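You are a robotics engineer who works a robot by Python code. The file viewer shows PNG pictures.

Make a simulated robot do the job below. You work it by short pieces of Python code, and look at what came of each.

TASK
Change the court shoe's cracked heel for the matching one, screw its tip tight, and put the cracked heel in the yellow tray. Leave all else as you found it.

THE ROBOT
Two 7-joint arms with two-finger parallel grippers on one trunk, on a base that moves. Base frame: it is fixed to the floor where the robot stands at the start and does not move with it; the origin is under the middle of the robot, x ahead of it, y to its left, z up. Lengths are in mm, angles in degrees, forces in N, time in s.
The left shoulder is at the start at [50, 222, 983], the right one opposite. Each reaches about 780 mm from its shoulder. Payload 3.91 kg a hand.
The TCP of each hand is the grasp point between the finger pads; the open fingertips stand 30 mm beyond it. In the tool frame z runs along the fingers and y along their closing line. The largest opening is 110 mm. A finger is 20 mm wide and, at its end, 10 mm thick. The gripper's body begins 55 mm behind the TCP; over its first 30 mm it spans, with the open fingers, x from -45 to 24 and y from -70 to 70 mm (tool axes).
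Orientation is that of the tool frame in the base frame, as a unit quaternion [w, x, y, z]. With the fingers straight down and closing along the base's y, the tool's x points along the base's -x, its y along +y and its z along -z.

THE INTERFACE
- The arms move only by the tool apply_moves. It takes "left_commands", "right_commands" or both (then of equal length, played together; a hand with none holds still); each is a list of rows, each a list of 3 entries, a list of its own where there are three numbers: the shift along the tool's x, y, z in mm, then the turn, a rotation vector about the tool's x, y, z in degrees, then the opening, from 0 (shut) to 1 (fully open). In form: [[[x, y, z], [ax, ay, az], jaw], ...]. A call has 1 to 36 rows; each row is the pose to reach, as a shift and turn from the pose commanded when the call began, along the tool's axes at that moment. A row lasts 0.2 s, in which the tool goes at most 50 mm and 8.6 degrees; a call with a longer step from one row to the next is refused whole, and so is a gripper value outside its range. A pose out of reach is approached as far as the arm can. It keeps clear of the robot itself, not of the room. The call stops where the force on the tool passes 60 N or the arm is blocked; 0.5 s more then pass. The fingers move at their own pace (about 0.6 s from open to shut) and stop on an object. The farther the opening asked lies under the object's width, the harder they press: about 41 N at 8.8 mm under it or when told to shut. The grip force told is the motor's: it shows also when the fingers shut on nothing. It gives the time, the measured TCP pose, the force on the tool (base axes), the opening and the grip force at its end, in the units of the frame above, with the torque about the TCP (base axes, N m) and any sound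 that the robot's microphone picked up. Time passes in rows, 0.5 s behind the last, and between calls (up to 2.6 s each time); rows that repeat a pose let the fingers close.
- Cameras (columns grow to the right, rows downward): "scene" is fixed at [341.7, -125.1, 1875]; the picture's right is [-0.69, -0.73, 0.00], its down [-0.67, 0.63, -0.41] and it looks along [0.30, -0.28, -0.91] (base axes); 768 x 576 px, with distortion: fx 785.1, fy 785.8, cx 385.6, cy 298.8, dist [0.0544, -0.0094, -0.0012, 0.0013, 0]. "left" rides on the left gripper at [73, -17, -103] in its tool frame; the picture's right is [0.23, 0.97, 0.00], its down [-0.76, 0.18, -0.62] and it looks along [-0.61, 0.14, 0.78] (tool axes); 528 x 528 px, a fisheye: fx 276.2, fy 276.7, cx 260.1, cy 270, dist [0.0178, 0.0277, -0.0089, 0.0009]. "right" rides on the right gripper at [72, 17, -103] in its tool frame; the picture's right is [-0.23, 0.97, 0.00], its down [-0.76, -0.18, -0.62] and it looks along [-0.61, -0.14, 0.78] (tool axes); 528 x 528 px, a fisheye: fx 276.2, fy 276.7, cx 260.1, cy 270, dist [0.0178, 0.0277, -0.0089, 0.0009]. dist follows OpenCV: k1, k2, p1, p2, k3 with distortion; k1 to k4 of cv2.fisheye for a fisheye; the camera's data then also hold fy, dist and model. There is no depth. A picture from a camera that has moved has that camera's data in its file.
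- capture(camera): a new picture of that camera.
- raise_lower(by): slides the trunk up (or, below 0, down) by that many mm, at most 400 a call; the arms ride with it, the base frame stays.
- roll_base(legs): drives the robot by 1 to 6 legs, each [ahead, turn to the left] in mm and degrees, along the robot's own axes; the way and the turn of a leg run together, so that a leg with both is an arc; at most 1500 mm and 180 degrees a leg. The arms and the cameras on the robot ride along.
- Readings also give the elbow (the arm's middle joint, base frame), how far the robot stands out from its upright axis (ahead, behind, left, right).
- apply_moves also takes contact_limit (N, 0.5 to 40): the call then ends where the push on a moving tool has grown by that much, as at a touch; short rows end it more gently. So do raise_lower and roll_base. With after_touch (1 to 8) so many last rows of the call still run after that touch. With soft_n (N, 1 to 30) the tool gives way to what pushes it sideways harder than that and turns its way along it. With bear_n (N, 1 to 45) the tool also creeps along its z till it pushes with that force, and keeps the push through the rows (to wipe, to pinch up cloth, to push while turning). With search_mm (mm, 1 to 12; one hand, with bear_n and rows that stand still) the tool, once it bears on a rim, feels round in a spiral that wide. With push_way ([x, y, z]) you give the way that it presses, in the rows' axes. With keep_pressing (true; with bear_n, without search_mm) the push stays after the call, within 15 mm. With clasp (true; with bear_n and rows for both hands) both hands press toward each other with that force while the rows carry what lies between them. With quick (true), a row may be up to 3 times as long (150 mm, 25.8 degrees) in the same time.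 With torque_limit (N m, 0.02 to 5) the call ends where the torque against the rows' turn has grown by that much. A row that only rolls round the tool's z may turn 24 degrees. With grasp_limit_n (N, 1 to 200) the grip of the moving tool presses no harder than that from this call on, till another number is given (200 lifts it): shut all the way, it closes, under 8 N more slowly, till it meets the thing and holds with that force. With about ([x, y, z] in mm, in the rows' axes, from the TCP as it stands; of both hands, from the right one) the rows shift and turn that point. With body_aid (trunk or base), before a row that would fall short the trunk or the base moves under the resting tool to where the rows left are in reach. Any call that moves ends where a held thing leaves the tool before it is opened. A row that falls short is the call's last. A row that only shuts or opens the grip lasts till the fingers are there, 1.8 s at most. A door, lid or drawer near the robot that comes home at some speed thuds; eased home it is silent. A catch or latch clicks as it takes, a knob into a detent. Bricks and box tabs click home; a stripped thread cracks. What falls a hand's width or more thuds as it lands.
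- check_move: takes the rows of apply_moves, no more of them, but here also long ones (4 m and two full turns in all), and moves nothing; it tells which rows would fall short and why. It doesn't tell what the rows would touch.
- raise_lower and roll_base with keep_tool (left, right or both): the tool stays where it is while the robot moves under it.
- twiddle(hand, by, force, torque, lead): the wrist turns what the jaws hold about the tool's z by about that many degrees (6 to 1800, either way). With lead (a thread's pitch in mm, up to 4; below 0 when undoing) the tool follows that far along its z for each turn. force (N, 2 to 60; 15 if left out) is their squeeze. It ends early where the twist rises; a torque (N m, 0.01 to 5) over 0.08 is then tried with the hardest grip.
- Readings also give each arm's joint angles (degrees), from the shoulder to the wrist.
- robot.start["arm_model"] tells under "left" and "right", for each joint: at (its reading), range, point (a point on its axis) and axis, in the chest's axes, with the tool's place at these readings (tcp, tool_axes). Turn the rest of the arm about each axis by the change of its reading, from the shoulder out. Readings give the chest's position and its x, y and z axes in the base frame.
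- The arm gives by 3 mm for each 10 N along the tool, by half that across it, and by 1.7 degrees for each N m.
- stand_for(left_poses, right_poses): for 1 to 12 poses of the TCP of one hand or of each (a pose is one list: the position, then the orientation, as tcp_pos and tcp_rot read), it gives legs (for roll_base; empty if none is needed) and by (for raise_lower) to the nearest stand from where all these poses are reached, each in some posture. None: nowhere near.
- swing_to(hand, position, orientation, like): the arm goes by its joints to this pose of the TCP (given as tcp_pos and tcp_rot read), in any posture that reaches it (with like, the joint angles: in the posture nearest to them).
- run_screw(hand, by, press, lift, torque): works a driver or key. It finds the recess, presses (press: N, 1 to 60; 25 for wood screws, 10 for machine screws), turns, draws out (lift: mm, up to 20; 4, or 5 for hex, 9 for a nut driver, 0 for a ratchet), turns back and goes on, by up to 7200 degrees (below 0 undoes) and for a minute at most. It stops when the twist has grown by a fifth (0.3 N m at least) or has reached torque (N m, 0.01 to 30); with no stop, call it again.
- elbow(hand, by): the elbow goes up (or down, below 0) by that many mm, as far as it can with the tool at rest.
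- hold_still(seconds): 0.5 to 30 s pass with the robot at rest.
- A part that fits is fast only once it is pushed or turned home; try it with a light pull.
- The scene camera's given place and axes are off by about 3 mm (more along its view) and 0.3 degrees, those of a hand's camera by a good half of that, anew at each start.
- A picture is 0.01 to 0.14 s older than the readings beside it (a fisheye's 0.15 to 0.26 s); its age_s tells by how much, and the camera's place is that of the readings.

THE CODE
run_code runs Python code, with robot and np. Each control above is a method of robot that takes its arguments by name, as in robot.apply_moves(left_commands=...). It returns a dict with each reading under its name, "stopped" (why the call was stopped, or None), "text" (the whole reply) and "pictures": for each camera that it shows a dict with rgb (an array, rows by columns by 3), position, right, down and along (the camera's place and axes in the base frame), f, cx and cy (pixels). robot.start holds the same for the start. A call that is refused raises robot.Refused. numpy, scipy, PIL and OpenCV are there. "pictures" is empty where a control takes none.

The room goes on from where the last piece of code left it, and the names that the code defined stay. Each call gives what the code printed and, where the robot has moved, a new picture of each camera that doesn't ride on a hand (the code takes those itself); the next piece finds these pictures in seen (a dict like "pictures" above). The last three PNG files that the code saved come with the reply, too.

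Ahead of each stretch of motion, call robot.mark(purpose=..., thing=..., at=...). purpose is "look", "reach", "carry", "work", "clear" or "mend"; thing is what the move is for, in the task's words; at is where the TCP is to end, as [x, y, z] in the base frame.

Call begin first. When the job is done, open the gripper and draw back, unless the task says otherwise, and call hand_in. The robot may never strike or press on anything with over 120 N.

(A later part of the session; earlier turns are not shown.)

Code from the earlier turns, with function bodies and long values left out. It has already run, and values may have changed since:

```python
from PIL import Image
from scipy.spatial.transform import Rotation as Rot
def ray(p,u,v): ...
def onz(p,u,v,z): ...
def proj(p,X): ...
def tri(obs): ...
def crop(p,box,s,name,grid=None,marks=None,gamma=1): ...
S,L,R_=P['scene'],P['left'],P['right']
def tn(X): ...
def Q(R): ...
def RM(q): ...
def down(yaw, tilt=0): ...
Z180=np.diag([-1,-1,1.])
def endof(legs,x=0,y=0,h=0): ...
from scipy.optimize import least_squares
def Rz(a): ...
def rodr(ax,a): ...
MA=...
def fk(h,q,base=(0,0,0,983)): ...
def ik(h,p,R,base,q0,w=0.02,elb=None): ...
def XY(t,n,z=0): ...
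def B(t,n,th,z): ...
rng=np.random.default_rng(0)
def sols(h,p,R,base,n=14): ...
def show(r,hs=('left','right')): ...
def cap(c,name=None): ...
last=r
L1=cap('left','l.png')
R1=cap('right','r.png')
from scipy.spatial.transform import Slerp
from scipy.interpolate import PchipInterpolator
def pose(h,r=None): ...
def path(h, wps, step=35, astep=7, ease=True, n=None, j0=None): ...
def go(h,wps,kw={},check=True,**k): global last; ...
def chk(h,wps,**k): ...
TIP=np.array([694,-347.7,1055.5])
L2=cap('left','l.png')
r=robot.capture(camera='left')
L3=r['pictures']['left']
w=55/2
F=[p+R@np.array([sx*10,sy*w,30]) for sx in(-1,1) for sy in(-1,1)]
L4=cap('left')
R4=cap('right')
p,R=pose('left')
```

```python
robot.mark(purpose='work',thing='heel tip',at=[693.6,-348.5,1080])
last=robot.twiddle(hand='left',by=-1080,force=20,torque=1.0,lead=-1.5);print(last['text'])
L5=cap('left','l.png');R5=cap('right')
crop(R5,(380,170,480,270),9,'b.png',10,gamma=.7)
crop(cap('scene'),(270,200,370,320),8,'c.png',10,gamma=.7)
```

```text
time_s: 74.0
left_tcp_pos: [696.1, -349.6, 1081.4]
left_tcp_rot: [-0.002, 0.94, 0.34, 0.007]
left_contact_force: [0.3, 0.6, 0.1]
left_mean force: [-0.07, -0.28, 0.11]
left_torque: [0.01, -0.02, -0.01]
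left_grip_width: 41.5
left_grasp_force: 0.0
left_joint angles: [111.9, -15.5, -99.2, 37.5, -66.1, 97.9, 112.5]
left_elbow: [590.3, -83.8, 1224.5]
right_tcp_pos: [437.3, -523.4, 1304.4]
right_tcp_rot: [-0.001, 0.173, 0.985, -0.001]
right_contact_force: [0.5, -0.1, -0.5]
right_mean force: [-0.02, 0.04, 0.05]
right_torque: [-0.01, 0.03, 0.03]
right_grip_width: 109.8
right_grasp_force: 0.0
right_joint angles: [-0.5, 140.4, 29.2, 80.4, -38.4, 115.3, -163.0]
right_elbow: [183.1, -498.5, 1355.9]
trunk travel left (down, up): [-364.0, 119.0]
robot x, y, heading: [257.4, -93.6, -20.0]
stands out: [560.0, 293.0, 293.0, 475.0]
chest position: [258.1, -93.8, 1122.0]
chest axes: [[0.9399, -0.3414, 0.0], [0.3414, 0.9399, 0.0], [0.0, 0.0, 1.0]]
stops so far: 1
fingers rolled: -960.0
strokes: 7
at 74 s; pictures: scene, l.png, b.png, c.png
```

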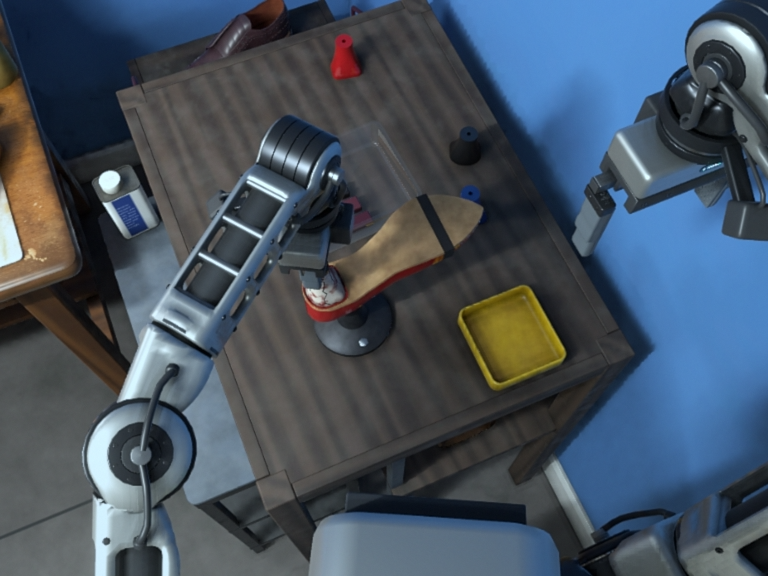

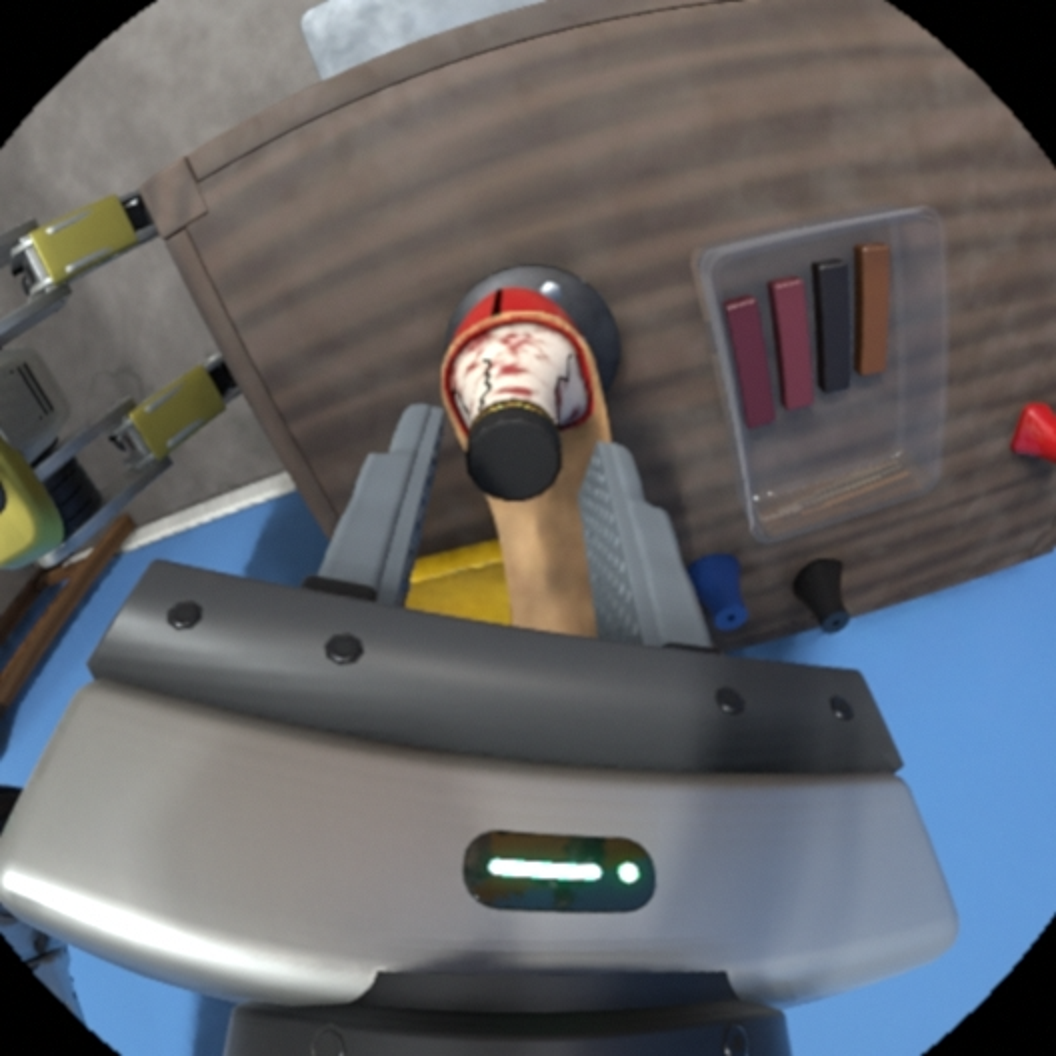

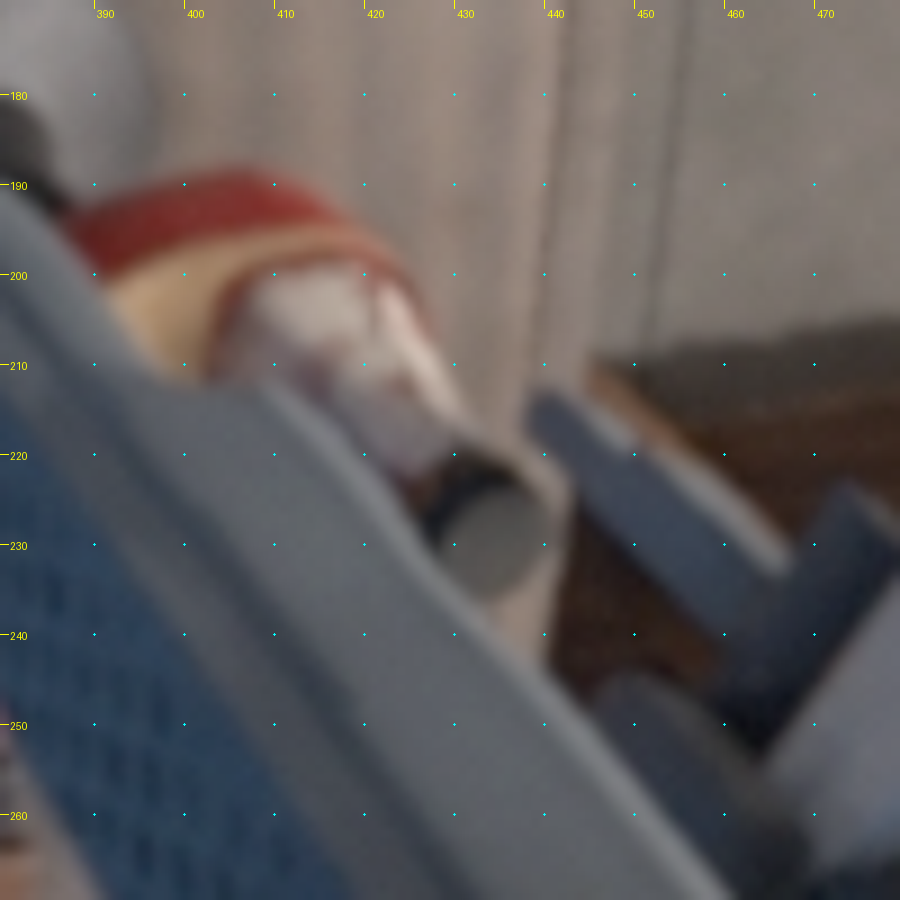

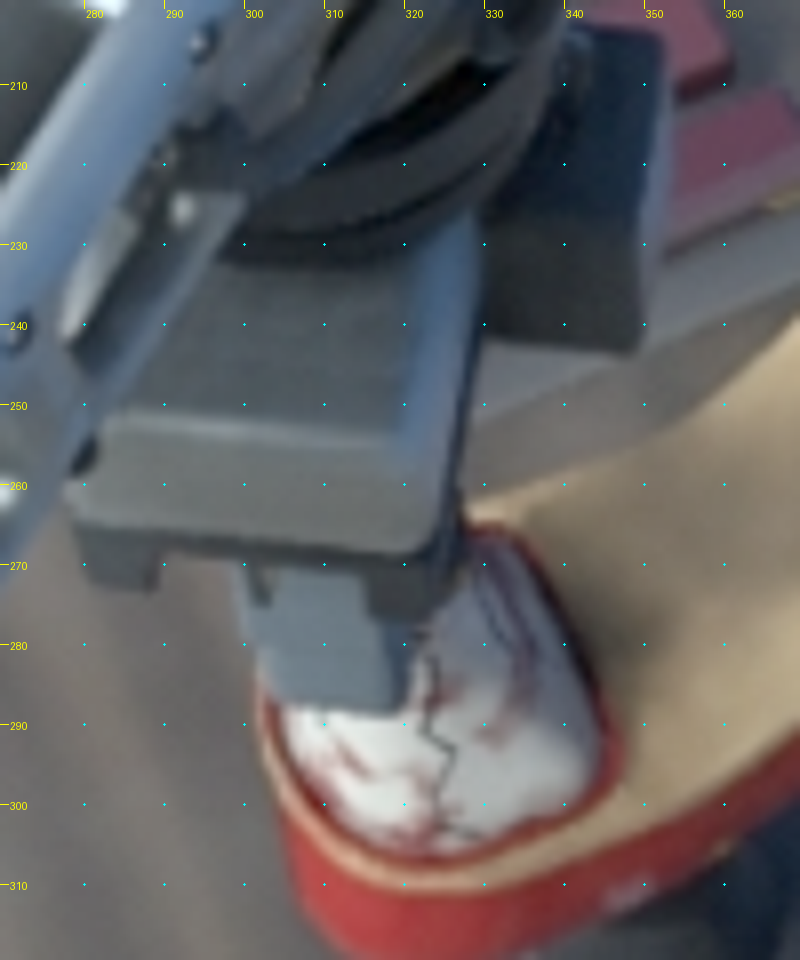

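```python
crop(L5,(200,140,320,270),8,'a.png',10,gamma=.7)
a=crop(R1,(420,212,448,242),18,'b.png',5,gamma=.7);b=crop(R5,(420,212,448,242),18,'b.png',5,gamma=.7)
im=Image.new('RGB',(a.width*2,a.height));im.paste(a,(0,0));im.paste(b,(a.width,0));im.save('b.png')
print(proj(R1,[TIP,TIP+[0,0,4]]))
def tcpc(p,h):
    c=np.array([73,-17,-103.]) if h=='left' else np.array([72,17,-103.])
    s=1 if h=='left' else -1
    C0=np.array([[s*0.2287,0.9735,0],[-0.762,s*0.179,-0.6224],[-0.606,s*0.1423,0.7827]]).T
    C=np.array([p['right'],p['down'],p['along']]).T
    R=Rot.from_matrix(C@C0.T).as_matrix()
    return p['position']-R@c,R
for p in (L1,L3,L4,L5): a,b=tcpc(p,'left');print(a.round(1),np.round(Q(b),4))
for p in (R1,R5): a,b=tcpc(p,'right');print(a.round(1),np.round(Q(b),4))
crop(L5,(470,170,528,260),10,'c.png',10,gamma=.7)
```

```text
[[433.72872504 228.73920517]
 [434.86607435 229.99208661]]
[ 581.3 -203.2 1310.7] [7.000e-04 1.734e-01 9.849e-01 1.000e-04]
[ 695.  -348.6 1114.3] [-0.002   0.1741  0.9847  0.0017]
[ 693.5 -349.2 1077.1] [2.100e-03 1.739e-01 9.848e-01 2.000e-04]
[ 695.1 -350.7 1080.9] [-0.0011  0.9409  0.3387  0.0065]
[ 436.7 -522.5 1305.3] [ 8.000e-04  1.723e-01  9.850e-01 -5.000e-04]
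[ 436.7 -522.5 1305.3] [ 8.000e-04  1.724e-01  9.850e-01 -6.000e-04]
at 74 s; pictures: a.png, b.png, c.png
```

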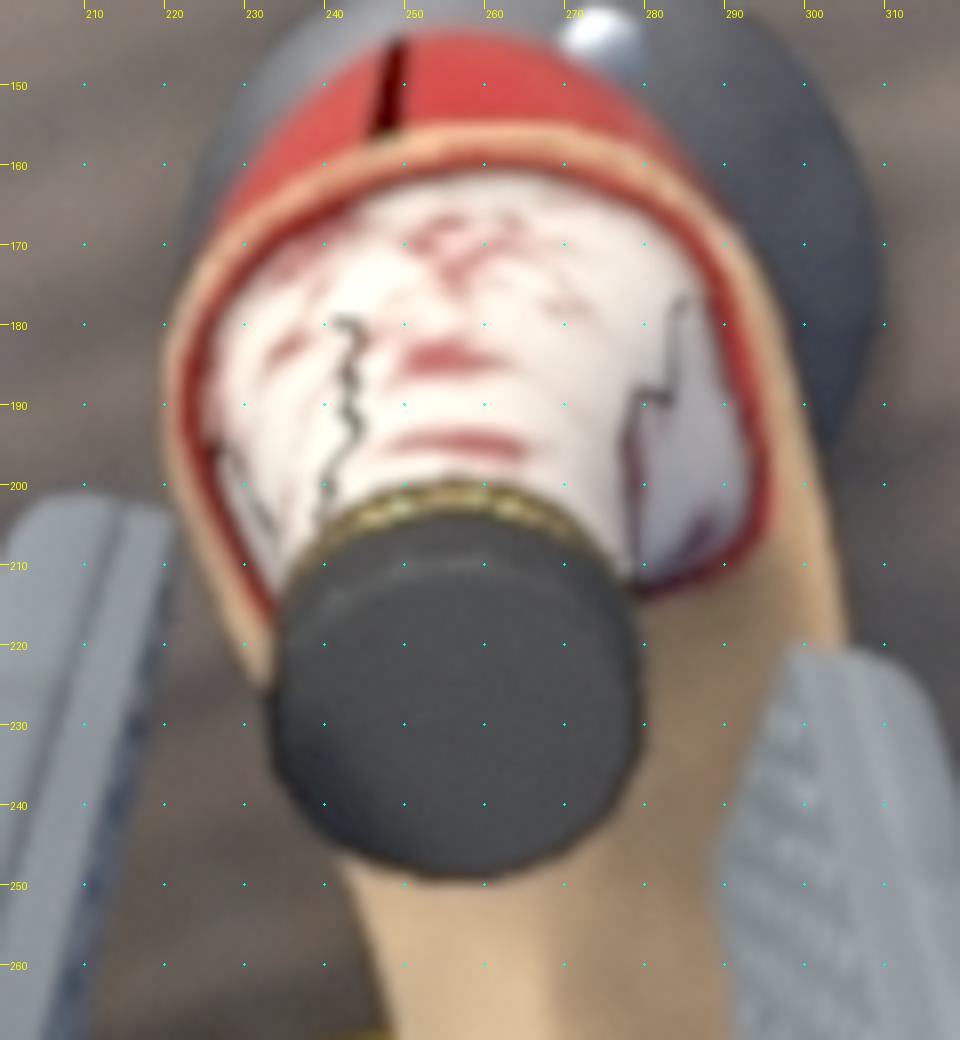

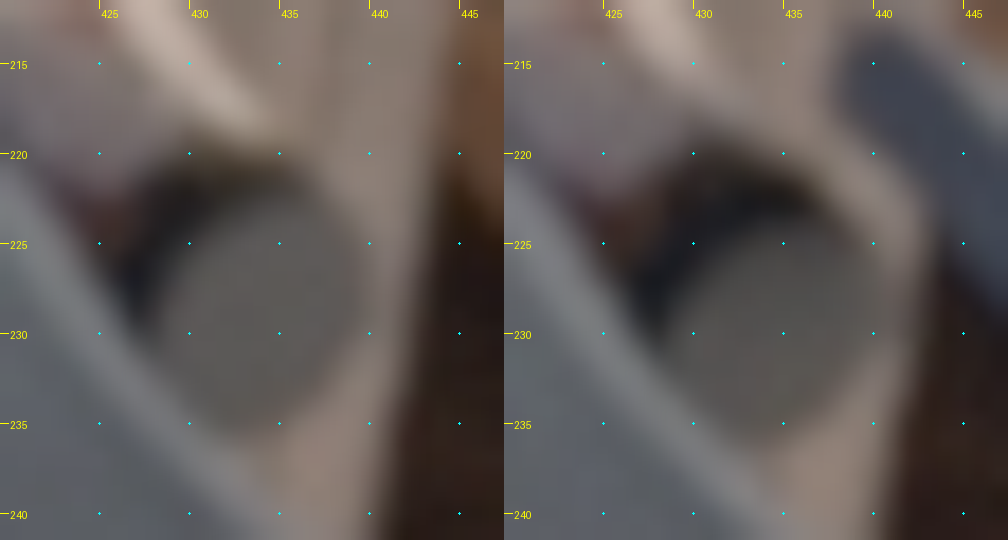

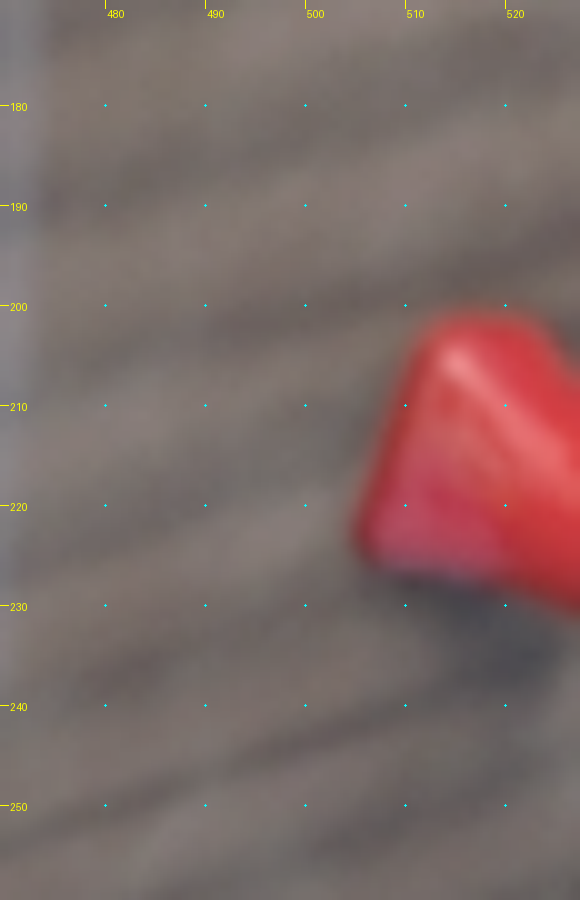

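```python
robot.mark(purpose='work',thing='heel tip',at=[695,-350,1085])
last=robot.twiddle(hand='left',by=-1440,force=20,torque=1.0,lead=-0.9);print(last['text'])
L6=cap('left','l.png');R6=cap('right')
crop(R6,(380,170,480,270),9,'b.png',10,gamma=.7)
crop(cap('scene'),(270,200,370,320),8,'c.png',10,gamma=.7)
```

```text
time_s: 113.8
left_tcp_pos: [696.0, -350.8, 1085.7]
left_tcp_rot: [-0.004, 0.767, 0.642, 0.005]
left_contact_force: [0.0, -0.5, 0.6]
left_torque: [0.01, 0.01, -0.01]
left_grip_width: 25.0
left_grasp_force: 19.3
left_joint angles: [110.9, -16.6, -95.5, 34.7, -69.5, 100.5, 151.8]
left_elbow: [590.3, -91.4, 1219.4]
right_tcp_pos: [437.3, -523.4, 1304.4]
right_tcp_rot: [-0.001, 0.173, 0.985, -0.001]
right_contact_force: [1.0, -0.6, -0.1]
right_torque: [-0.01, -0.02, 0.03]
right_grip_width: 109.8
right_grasp_force: 0.1
right_joint angles: [-0.5, 140.4, 29.2, 80.4, -38.4, 115.3, -163.0]
right_elbow: [183.1, -498.5, 1355.9]
trunk travel left (down, up): [-364.0, 119.0]
robot x, y, heading: [257.4, -93.6, -20.0]
stands out: [559.0, 293.0, 293.0, 475.0]
chest position: [258.1, -93.8, 1122.0]
chest axes: [[0.9399, -0.3414, 0.0], [0.3414, 0.9399, 0.0], [0.0, 0.0, 1.0]]
stops so far: 1
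fingers rolled: -580.0
strokes: 4
stopped: it has come off its thread and is still held
at 114 s; pictures: scene, l.png, b.png, c.png
```

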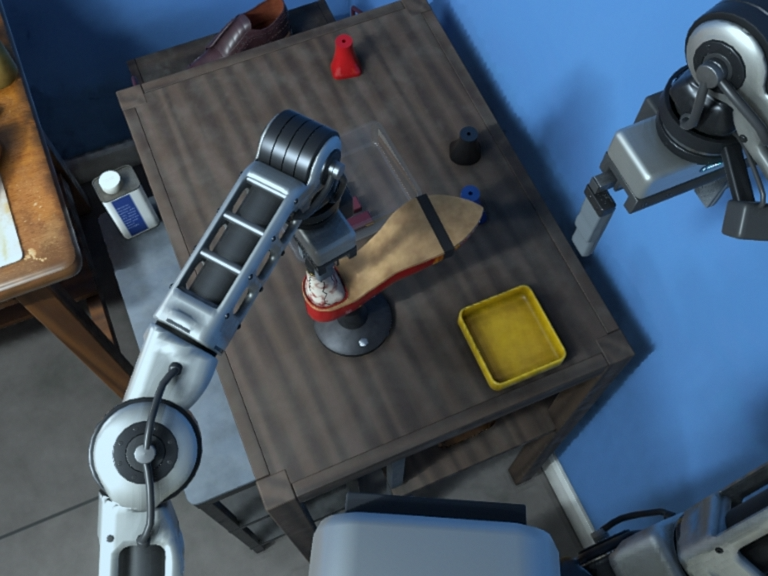

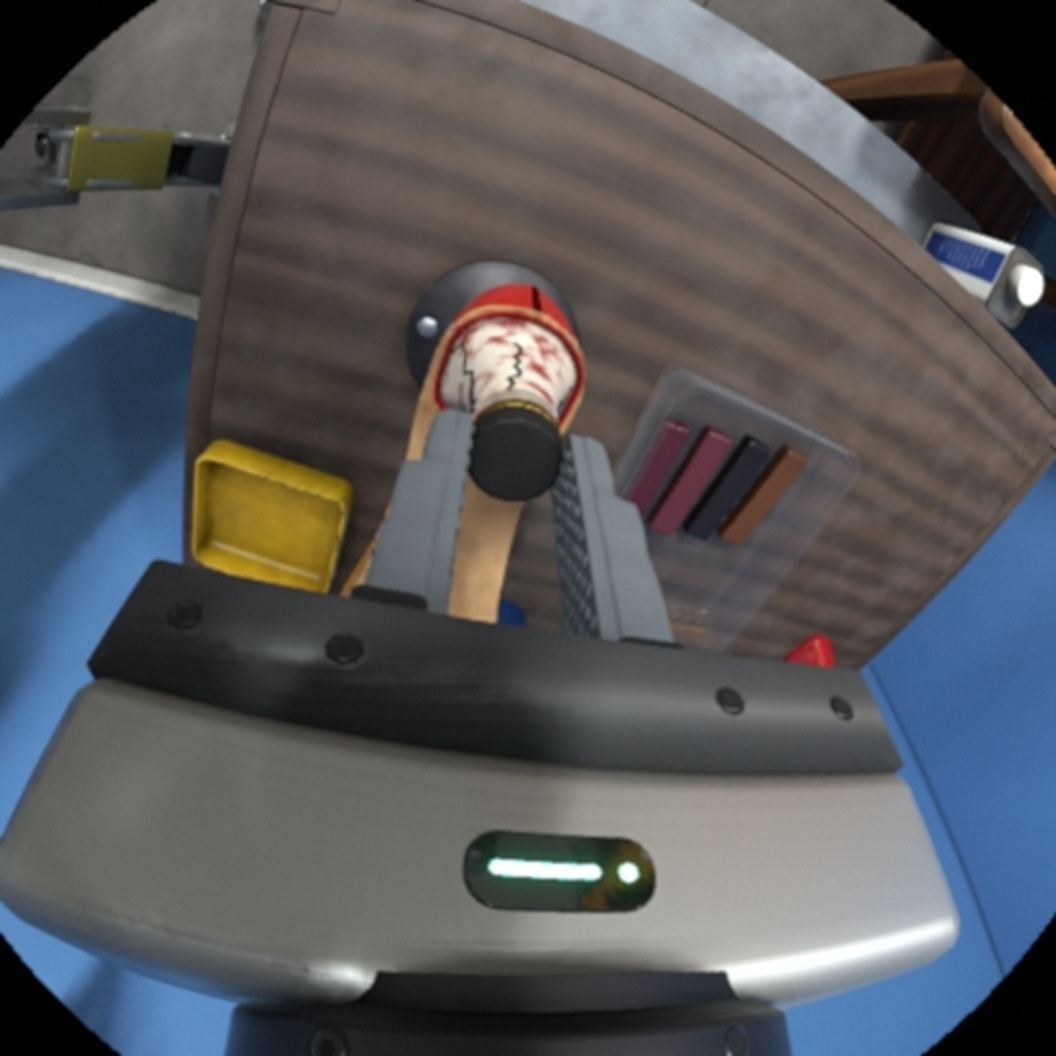

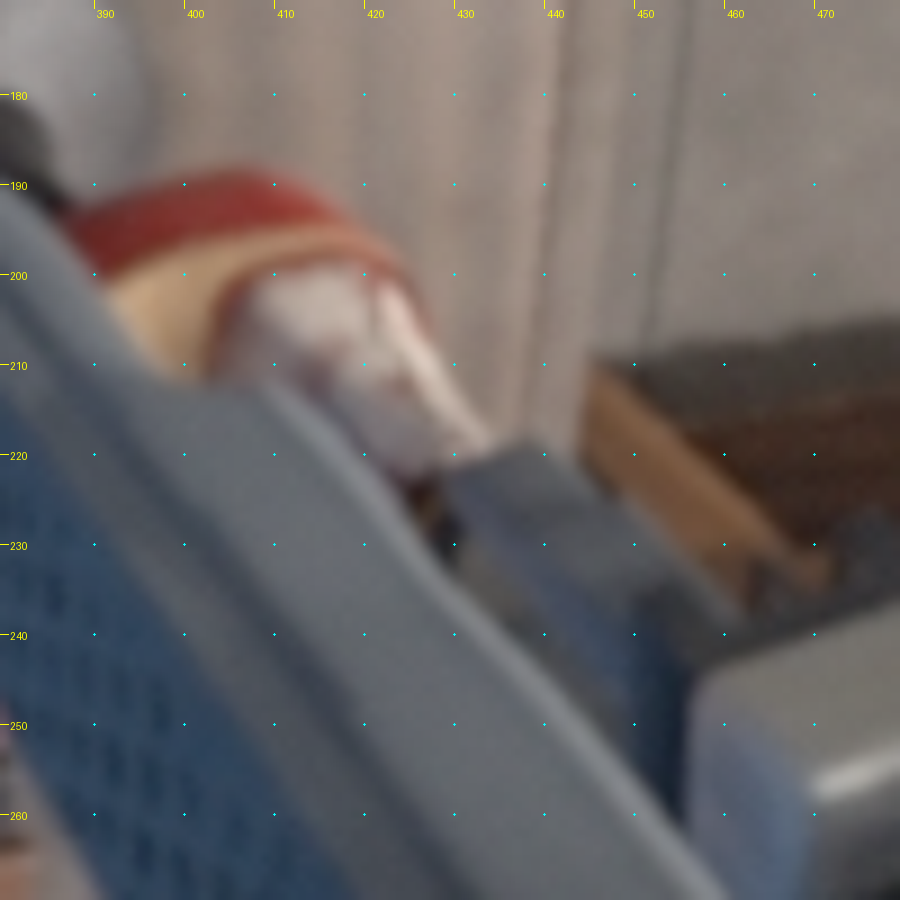

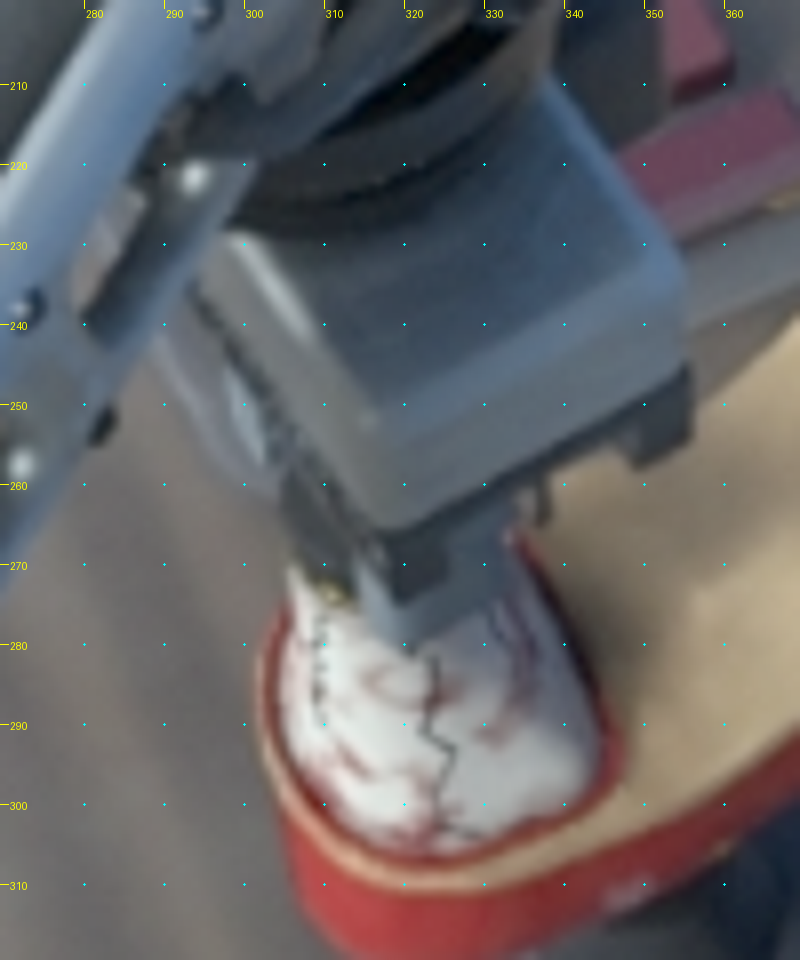

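```python
OFF=pose('left');print(tcpc(L6,'left'))
robot.mark(purpose='carry',thing='heel tip',at=[696,-350.8,1121])
last=robot.apply_moves(left_commands=[[[0,0,-z],[0,0,0],0] for z in (3,9,17,27,35)]);show(last,('left',))
L7=cap('left');R7=cap('right');S7=cap('scene')
crop(L7,(200,130,320,270),8,'a.png',10,gamma=.7)
crop(R7,(390,180,470,260),11,'b.png',10,gamma=.7)
crop(S7,(280,220,360,320),10,'c.png',10,gamma=.7)
```

```text
(array([ 694.27764531, -350.83971624, 1087.18286745]), array([[ 0.17778129,  0.98406131,  0.00414211],
       [ 0.98401459, -0.17781437,  0.00986595],
       [ 0.01044523,  0.00232191, -0.99994275]]))
t 115.2 stopped None base [257.4, -93.6, -20.0] chest [258.1, -94.0, 1122.0]
left pos [694.1, -348.6, 1122.3] rot [-0.004, 0.767, 0.642, 0.005] F [0.1, -0.1, -0.8] M [-0.01, -0.02, 0.01] w 24.8 39.8 
   q [114.2, -20.2, -94.4, 25.8, -68.7, 105.3, 147.6] elbow tn [ 576.  106. 1234.]
at 115 s; pictures: scene, a.png, b.png, c.png
```

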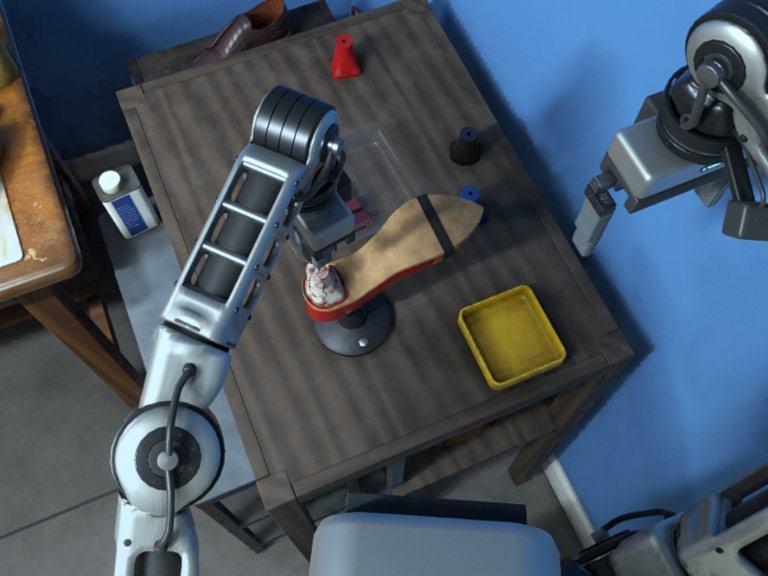

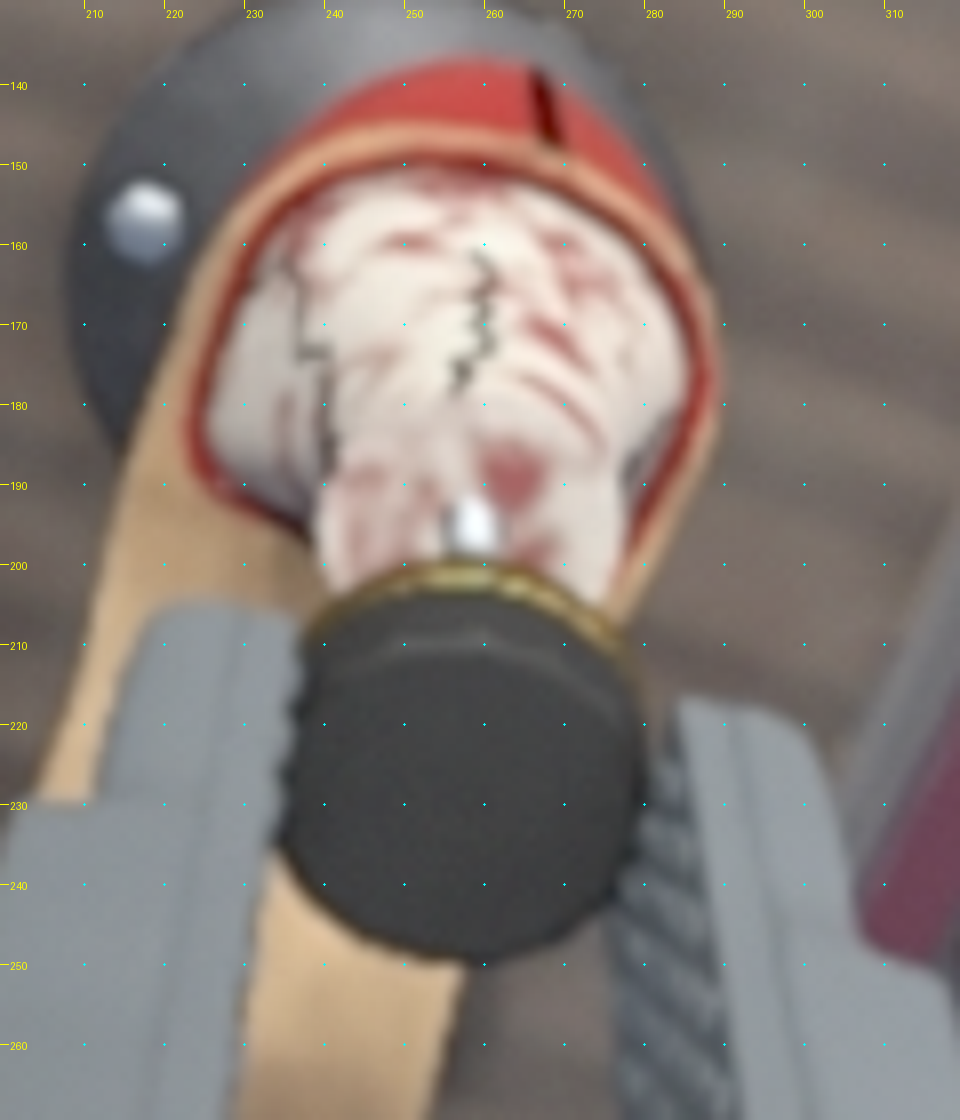

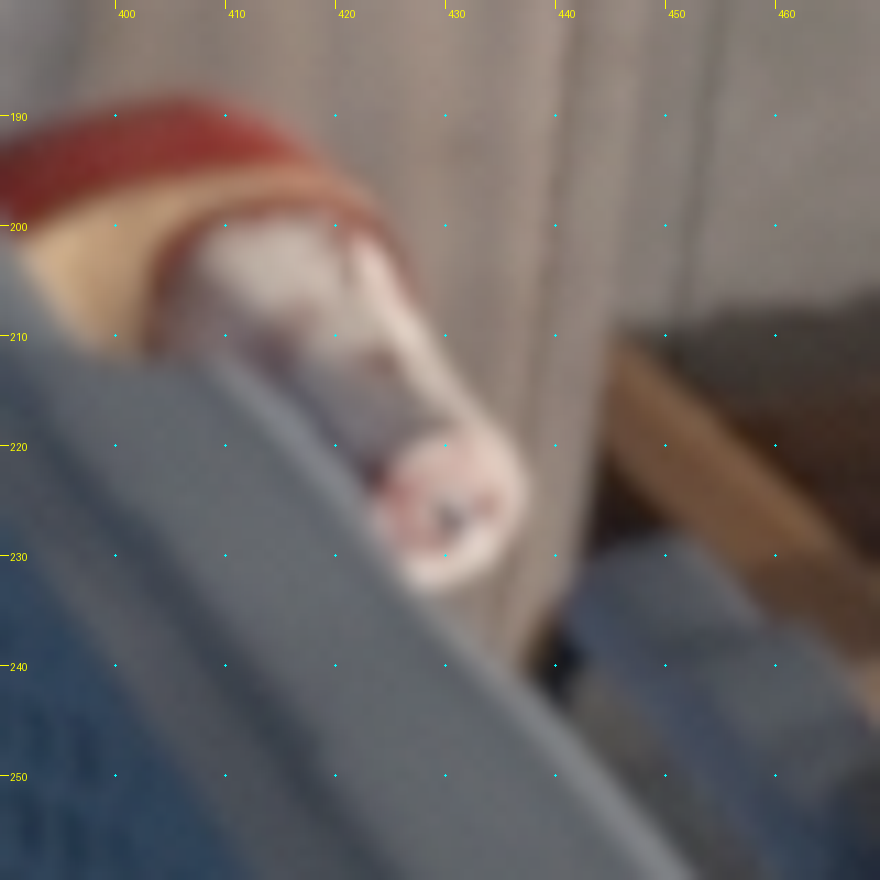

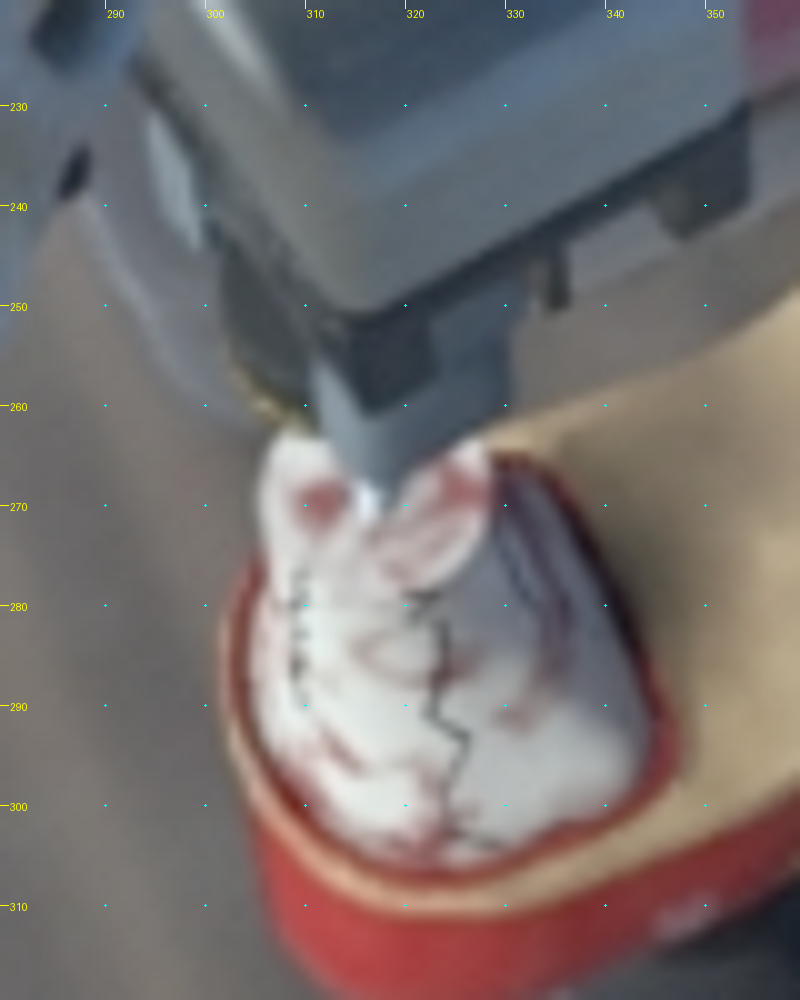

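```python
def sweep(h,p,R,base,angs=range(-30,181,15)):
    # elbow angle: 0 = straight up, 90 = outward (right of the shoulder-wrist line)
    p=np.array(p,float);W=p-190*R[:,2];sh=fk(h,MA[h]['at'],base)[2][1];d=W-sh;D=np.linalg.norm(d);d/=D
    up=np.array([0,0,1.])-d[2]*d;up/=np.linalg.norm(up);rt=np.cross(d,up)*(1 if h=='right' else -1)
    print('  dist',round(D),'shoulder',tn(sh));out={}
    off=np.sqrt(max(294**2-(D/2)**2,1))
    for a in angs:
        E=sh+d*(D/2+4)+off*(np.cos(np.radians(a))*up+np.sin(np.radians(a))*rt);res=[]
        for q0 in ([110,40,-100,70,0,60,0],[-20,115,0,70,0,60,0],[110,40,-100,70,-90,60,-90],[-20,115,0,70,-100,30,70],[-20,115,0,70,-30,90,-120],[0,50,50,70,-90,60,0]):
            q,e=ik(h,p,R,base,np.array(q0,float),w=0.001,elb=E)
            if e<1.5 and np.linalg.norm(fk(h,q,base)[2][3]-E)<20 and not any(np.abs(q-x).max()<25 for x in res): res.append(q)
        print('  ',a,tn(E),[x.round().astype(int).tolist() for x in res]);out[a]=res
    return out
HEEL=np.array([695,-349.5,1044.]);RED=np.array([1023,-676.5,905.]);TRAY=XY(659,-311)
b=B(274,0,55,1122)
print('cracked');sweep('right',HEEL+[0,0,20],down(-20),b,range(0,121,30))
print('tray');sweep('right',TRAY+[0,0,930],down(-20),b,range(-30,121,30))
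print('red');sweep('right',RED+[-5,3,-2],down(-32.4,62)@Z180,b,range(-30,61,15))
print('place55');sweep('right',HEEL+[0,0,0],down(69.3,62)@Z180,b,range(0,151,30))
print('place0');sweep('right',HEEL+[0,0,0],down(69.3,62)@Z180,B(274,0,0,1122),range(0,151,30))
```

```text
cracked
  dist 317 shoulder [ 485.  -86. 1122.]
   0 [ 530.  -87. 1415.] []
   30 [ 543. -210. 1385.] []
   60 [ 581. -301. 1302.] [[37, 139, -39, 122, -54, 78, -128]]
   90 [ 632. -334. 1190.] [[65, 119, -46, 122, -68, 101, -115]]
   120 [ 684. -301. 1077.] []
tray
  dist 284 shoulder [ 485.  -86. 1122.]
   -30 [ 677. -124. 1344.] [[-21, 145, -108, 130, 56, 37, 78]]
   0 [ 576. -203. 1378.] []
   30 [ 474. -282. 1344.] []
   60 [ 399. -339. 1250.] []
   90 [ 371. -360. 1121.] []
   120 [ 398. -338.  992.] []
red
  dist 577 shoulder [ 485.  -86. 1122.]
   -30 [ 777. -142. 1104.] []
   -15 [ 774. -155. 1110.] []
   0 [ 771. -170. 1112.] []
   15 [ 766. -184. 1110.] [[87, 78, -147, 29, -90, 5, 58]]
   30 [ 761. -197. 1104.] [[87, 78, -147, 29, -90, 5, 58]]
   45 [ 756. -207. 1096.] [[73, 81, -119, 29, -101, 8, 55], [51, 82, -84, 29, -109, 12, 50]]
   60 [ 751. -215. 1084.] [[49, 82, -81, 29, -109, 12, 50]]
place55
  dist 333 shoulder [ 485.  -86. 1122.]
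   0 [ 625. -168. 1370.] []
   30 [ 565. -274. 1338.] [[31, 147, -84, 119, 26, 61, -128], [31, 147, -84, 119, -154, -61, 52]]
   60 [ 522. -352. 1249.] [[57, 145, -85, 119, -1, 56, -103]]
   90 [ 510. -382. 1128.] [[89, 143, -88, 119, -31, 64, -73]]
   120 [ 529. -356. 1007.] [[121, 143, -91, 119, -52, 81, -53], [-59, 37, 89, 119, -52, 81, -53]]
   150 [ 577. -281.  918.] [[152, 144, -94, 119, -66, 103, -39], [-28, 36, 86, 119, -66, 103, -39]]
place0
  dist 449 shoulder [ 324. -222. 1122.]
   0 [ 547. -238. 1317.] []
   30 [ 541. -333. 1292.] []
   60 [ 538. -402. 1223.] [[118, 40, -131, 88, 3, 49, -92], [-62, 140, 49, 88, 3, 49, -92]]
   90 [ 538. -428. 1128.] [[92, 47, -90, 88, -35, 55, -67]]
   120 [ 543. -403. 1033.] [[65, 40, -50, 88, -63, 71, -51]]
   150 [ 549. -334.  963.] [[51, 23, -20, 88, -86, 91, -46]]
at 115 s; pictures: none, as the robot has not moved
```

```python
def wrap(q): return (np.array(q)+180)%360-180
def ikall(h,p,R,base,a):
    p=np.array(p,float);W=p-190*R[:,2];sh=fk(h,MA[h]['at'],base)[2][1];d=W-sh;D=np.linalg.norm(d);d/=D
    up=np.array([0,0,1.])-d[2]*d;up/=np.linalg.norm(up);rt=np.cross(d,up)*(1 if h=='right' else -1)
    e=np.cos(np.radians(a))*up+np.sin(np.radians(a))*rt;nrm=np.cross(d,e)
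    for k in range(8):
        q0=np.array([90,40,-90,70,0,60,0.]) if k==0 else rng.uniform(MA[h]['rg'][:,0],MA[h]['rg'][:,1])
        def f(q):
            x,Bm,pts=fk(h,q,base);v=pts[3]-sh
            ang=np.degrees(np.arctan2(v@rt,v@up))
            return np.concatenate([x-p,300*Rot.from_matrix(Bm@R.T).as_rotvec(),[2*wrap(ang-a)]])
        s=least_squares(f,q0,method='lm',max_nfev=400)
        q=wrap(s.x)
        if np.linalg.norm(s.fun)<1 and q[3]>0: break
    else: return D,None,[]
    res=[]
    for sf in (0,1):
        for wf in (0,1):
            x=q.copy()
            if sf: x[0]+=180;x[1]=180-x[1];x[2]+=180
            if wf: x[4]+=180;x[5]*=-1;x[6]+=180
            x=wrap(x)
            if (x>=MA[h]['rg'][:,0]-.3).all() and (x<=MA[h]['rg'][:,1]+.3).all(): res.append(x)
    return D,fk(h,q,base)[2][3],res
def sweep(h,p,R,base,angs):
    for a in angs:
        D,E,res=ikall(h,p,R,base,a)
        print('  ',a,round(D),None if E is None else tn(E),[x.round().astype(int).tolist() for x in res])
for th in (25,35):
    b=B(274,0,th,1122);print('theta',th)
    print('cracked');sweep('right',HEEL+[0,0,15],down(30),b,range(30,111,20))
    print('cracked up');sweep('right',HEEL+[0,0,95],down(30),b,range(30,111,20))
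    print('tray');sweep('right',TRAY+[0,0,925],down(30),b,range(0,91,15))
for th,z in ((62,1100),(66,1122),(66,1150)):
    Rr=down(-33,58)@Z180
    print('red',th,z);sweep('right',RED+[0,0,-5]-15*Rr[:,2],Rr,B(274,0,th,z),range(-20,41,10))
```

```text
theta 25
cracked
   30 393 [ 568. -253. 1366.] []
   50 393 [ 598. -305. 1320.] [[-26, 138, 25, 104, 131, -73, 4]]
   70 393 [ 628. -336. 1258.] [[141, 54, -132, 104, 117, -86, 13], [141, 54, -132, 104, -63, 86, -167], [-39, 126, 48, 104, 117, -86, 13], [-39, 126, 48, 104, -63, 86, -167]]
   90 393 [ 655. -343. 1188.] [[-65, 120, 83, 104, 105, -101, 19], [-65, 120, 83, 104, -75, 101, -161], [115, 60, -97, 104, 105, -101, 19], [115, 60, -97, 104, -75, 101, -161]]
   110 393 [ 675. -324. 1117.] []
cracked up
   30 426 [ 542. -251. 1382.] []
   50 426 [ 577. -298. 1342.] [[-20, 142, 28, 95, 138, -84, -1]]
   70 426 [ 614. -324. 1289.] [[-32, 131, 50, 95, -56, 96, -171], [-32, 131, 50, 95, 124, -96, 9], [148, 49, -130, 95, -56, 96, -171], [148, 49, -130, 95, 124, -96, 9]]
   90 426 [ 650. -328. 1229.] [[126, 55, -99, 95, 113, -109, 16], [126, 55, -99, 95, -67, 109, -164], [-54, 125, 81, 95, 113, -109, 16], [-54, 125, 81, 95, -67, 109, -164]]
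   110 426 [ 679. -307. 1168.] []
tray
   0 279 [ 551. -254. 1376.] [[162, 22, 130, 131, 0, 21, 102]]
   15 279 [ 519. -312. 1368.] []
   30 279 [ 490. -367. 1342.] [[6, 140, -48, 131, 122, -36, -27], [6, 140, -48, 131, -58, 36, 153]]
   45 279 [ 464. -414. 1301.] [[20, 132, -52, 131, 109, -49, -18], [20, 132, -52, 131, -71, 49, 162]]
   60 279 [ 443. -449. 1247.] [[39, 124, -60, 131, -79, 62, 167], [39, 124, -60, 131, 101, -62, -13]]
   75 279 [ 430. -471. 1185.] [[62, 118, -73, 131, 95, -76, -11], [62, 118, -73, 131, -85, 76, 169]]
   90 279 [ 424. -478. 1118.] [[91, 117, -93, 131, 89, -89, -11], [91, 117, -93, 131, -91, 89, 169]]
theta 35
cracked
   30 360 [ 569. -246. 1376.] []
   50 360 [ 599. -303. 1328.] [[-6, 134, 4, 112, 131, -72, 4]]
   70 360 [ 631. -337. 1262.] [[-12, 118, 20, 112, 118, -85, 14], [-12, 118, 20, 112, -62, 85, -166]]
   90 360 [ 661. -346. 1188.] [[-40, 105, 58, 112, 108, -101, 20], [-40, 105, 58, 112, -72, 101, -160], [140, 75, -122, 112, 108, -101, 20], [140, 75, -122, 112, -72, 101, -160]]
   110 360 [ 685. -326. 1114.] []
cracked up
   30 396 [ 539. -244. 1389.] []
   50 396 [ 575. -296. 1348.] [[-2, 139, 7, 103, 139, -83, -1]]
   70 396 [ 616. -326. 1292.] [[-8, 124, 25, 103, -53, 95, -170], [-8, 124, 25, 103, 127, -95, 10]]
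   90 396 [ 657. -331. 1229.] [[150, 67, -123, 103, 116, -109, 18], [150, 67, -123, 103, -64, 109, -162], [-30, 113, 57, 103, 116, -109, 18], [-30, 113, 57, 103, -64, 109, -162]]
   110 396 [ 692. -311. 1166.] []
tray
   0 268 [ 565. -242. 1379.] []
   15 268 [ 525. -297. 1370.] []
   30 268 [ 487. -347. 1344.] [[20, 145, -71, 133, 120, -35, -33], [20, 145, -71, 133, -60, 35, 147]]
   45 268 [ 455. -390. 1303.] [[36, 141, -74, 133, 108, -48, -24], [36, 141, -74, 133, -72, 48, 156]]
   60 268 [ 429. -423. 1249.] [[54, 138, -79, 133, 100, -62, -20], [54, 138, -79, 133, -80, 62, 160]]
   75 268 [ 412. -443. 1186.] [[72, 136, -85, 133, -86, 75, 162], [72, 136, -85, 133, 94, -75, -18]]
   90 268 [ 406. -449. 1118.] [[91, 136, -92, 133, -91, 89, 162], [91, 136, -92, 133, 89, -89, -18]]
red 62 1100
   -20 568 [ 783. -132. 1122.] [[-63, 107, -46, 37, -96, -13, 111], [-63, 107, -46, 37, 84, 13, -69], [117, 73, 134, 37, -96, -13, 111], [117, 73, 134, 37, 84, 13, -69]]
   -10 568 [ 779. -144. 1125.] [[-55, 105, -44, 37, -109, -10, 115], [-55, 105, -44, 37, 71, 10, -65], [125, 75, 136, 37, -109, -10, 115], [125, 75, 136, 37, 71, 10, -65]]
   0 568 [ 775. -156. 1126.] [[134, 77, 136, 37, 51, 7, -54], [134, 77, 136, 37, -129, -7, 126], [-46, 103, -44, 37, 51, 7, -54], [-46, 103, -44, 37, -129, -7, 126]]
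   10 568 [ 771. -168. 1125.] [[-35, 100, -45, 37, 15, 5, -27], [145, 80, 135, 37, 15, 5, -27]]
   20 568 [ 766. -180. 1122.] [[-21, 98, -49, 37, -30, 5, 9], [-21, 98, -49, 37, 150, -5, -171], [159, 82, 131, 37, -30, 5, 9], [159, 82, 131, 37, 150, -5, -171]]
   30 568 [ 762. -190. 1116.] [[-2, 96, -59, 37, -60, 8, 29], [-2, 96, -59, 37, 120, -8, -151]]
   40 568 [ 757. -200. 1109.] [[27, 95, -77, 37, -77, 11, 36], [27, 95, -77, 37, 103, -11, -144]]
red 66 1122
   -20 574 [ 784. -129. 1121.] [[111, 80, 140, 32, -95, -13, 111], [111, 80, 140, 32, 85, 13, -69]]
   -10 574 [ 781. -139. 1124.] [[-57, 97, -43, 32, -108, -11, 113], [-57, 97, -43, 32, 72, 11, -67], [123, 83, 137, 32, -108, -11, 113], [123, 83, 137, 32, 72, 11, -67]]
   0 574 [ 777. -149. 1125.] [[-39, 96, -51, 32, -125, -8, 121], [-39, 96, -51, 32, 55, 8, -59], [141, 84, 129, 32, -125, -8, 121], [141, 84, 129, 32, 55, 8, -59]]
   10 574 [ 773. -159. 1124.] [[-12, 94, -68, 32, -151, -6, 138], [-12, 94, -68, 32, 29, 6, -42], [168, 86, 112, 32, -151, -6, 138], [168, 86, 112, 32, 29, 6, -42]]
   20 574 [ 769. -168. 1121.] [[27, 94, -98, 32, -8, 6, -15]]
   30 574 [ 765. -177. 1116.] [[61, 95, -122, 32, -41, 7, 9], [61, 95, -122, 32, 139, -7, -171]]
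   40 574 [ 761. -185. 1110.] [[83, 97, -134, 32, -63, 9, 21], [83, 97, -134, 32, 117, -9, -159]]
red 66 1150
   -20 580 [ 780. -134. 1119.] []
   -10 580 [ 778. -141. 1121.] []
   0 580 [ 776. -148. 1121.] []
   10 580 [ 773. -156. 1121.] [[38, 88, -118, 25, 29, 7, -43], [38, 88, -118, 25, -151, -7, 137]]
   20 580 [ 770. -163. 1119.] [[164, 92, 125, 25, 1, 6, -24], [-16, 88, -55, 25, 1, 6, -24]]
   30 580 [ 767. -169. 1116.] [[-39, 86, -22, 25, -27, 7, -5]]
   40 580 [ 763. -174. 1111.] [[-45, 84, -6, 25, 130, -8, -172], [-45, 84, -6, 25, -50, 8, 8]]
at 115 s; pictures: none, as the robot has not moved
```

```python
robot.mark(purpose='reach',thing='cracked heel',at=[695,-349.5,1115])
last=robot.roll_base(legs=[[0,35]]);show(last)
wp=[(HEEL+[0,0,72],down(-20),.5)]
chk('right',wp)
Ra=cap('right','r.png');La=cap('left','l.png')
```

```text
t 117.5 stopped None base [255.8, -94.1, 15.5] chest [258.2, -93.7, 1122.0]
left pos [761.2, -46.9, 1121.9] rot [-0.004, 0.536, 0.844, 0.005] F [0.6, 0.4, 0.3] M [-0.02, -0.01, 0.01] w 24.8 39.2 
   q [114.2, -20.5, -94.5, 25.3, -68.8, 105.4, 147.3] elbow tn [ 459.  253. 1230.]
right pos [653.6, -339.2, 1305.3] rot [0.001, -0.135, 0.991, -0.001] F [-0.8, 0.5, 0.2] M [-0.02, 0.01, 0.0] w 109.8 0.0 
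   q [-0.5, 140.4, 29.2, 80.4, -38.4, 115.3, -163.0] elbow tn [ 568. -288. 1353.]
every row is in reach
at 118 s; pictures: scene, r.png, l.png
```

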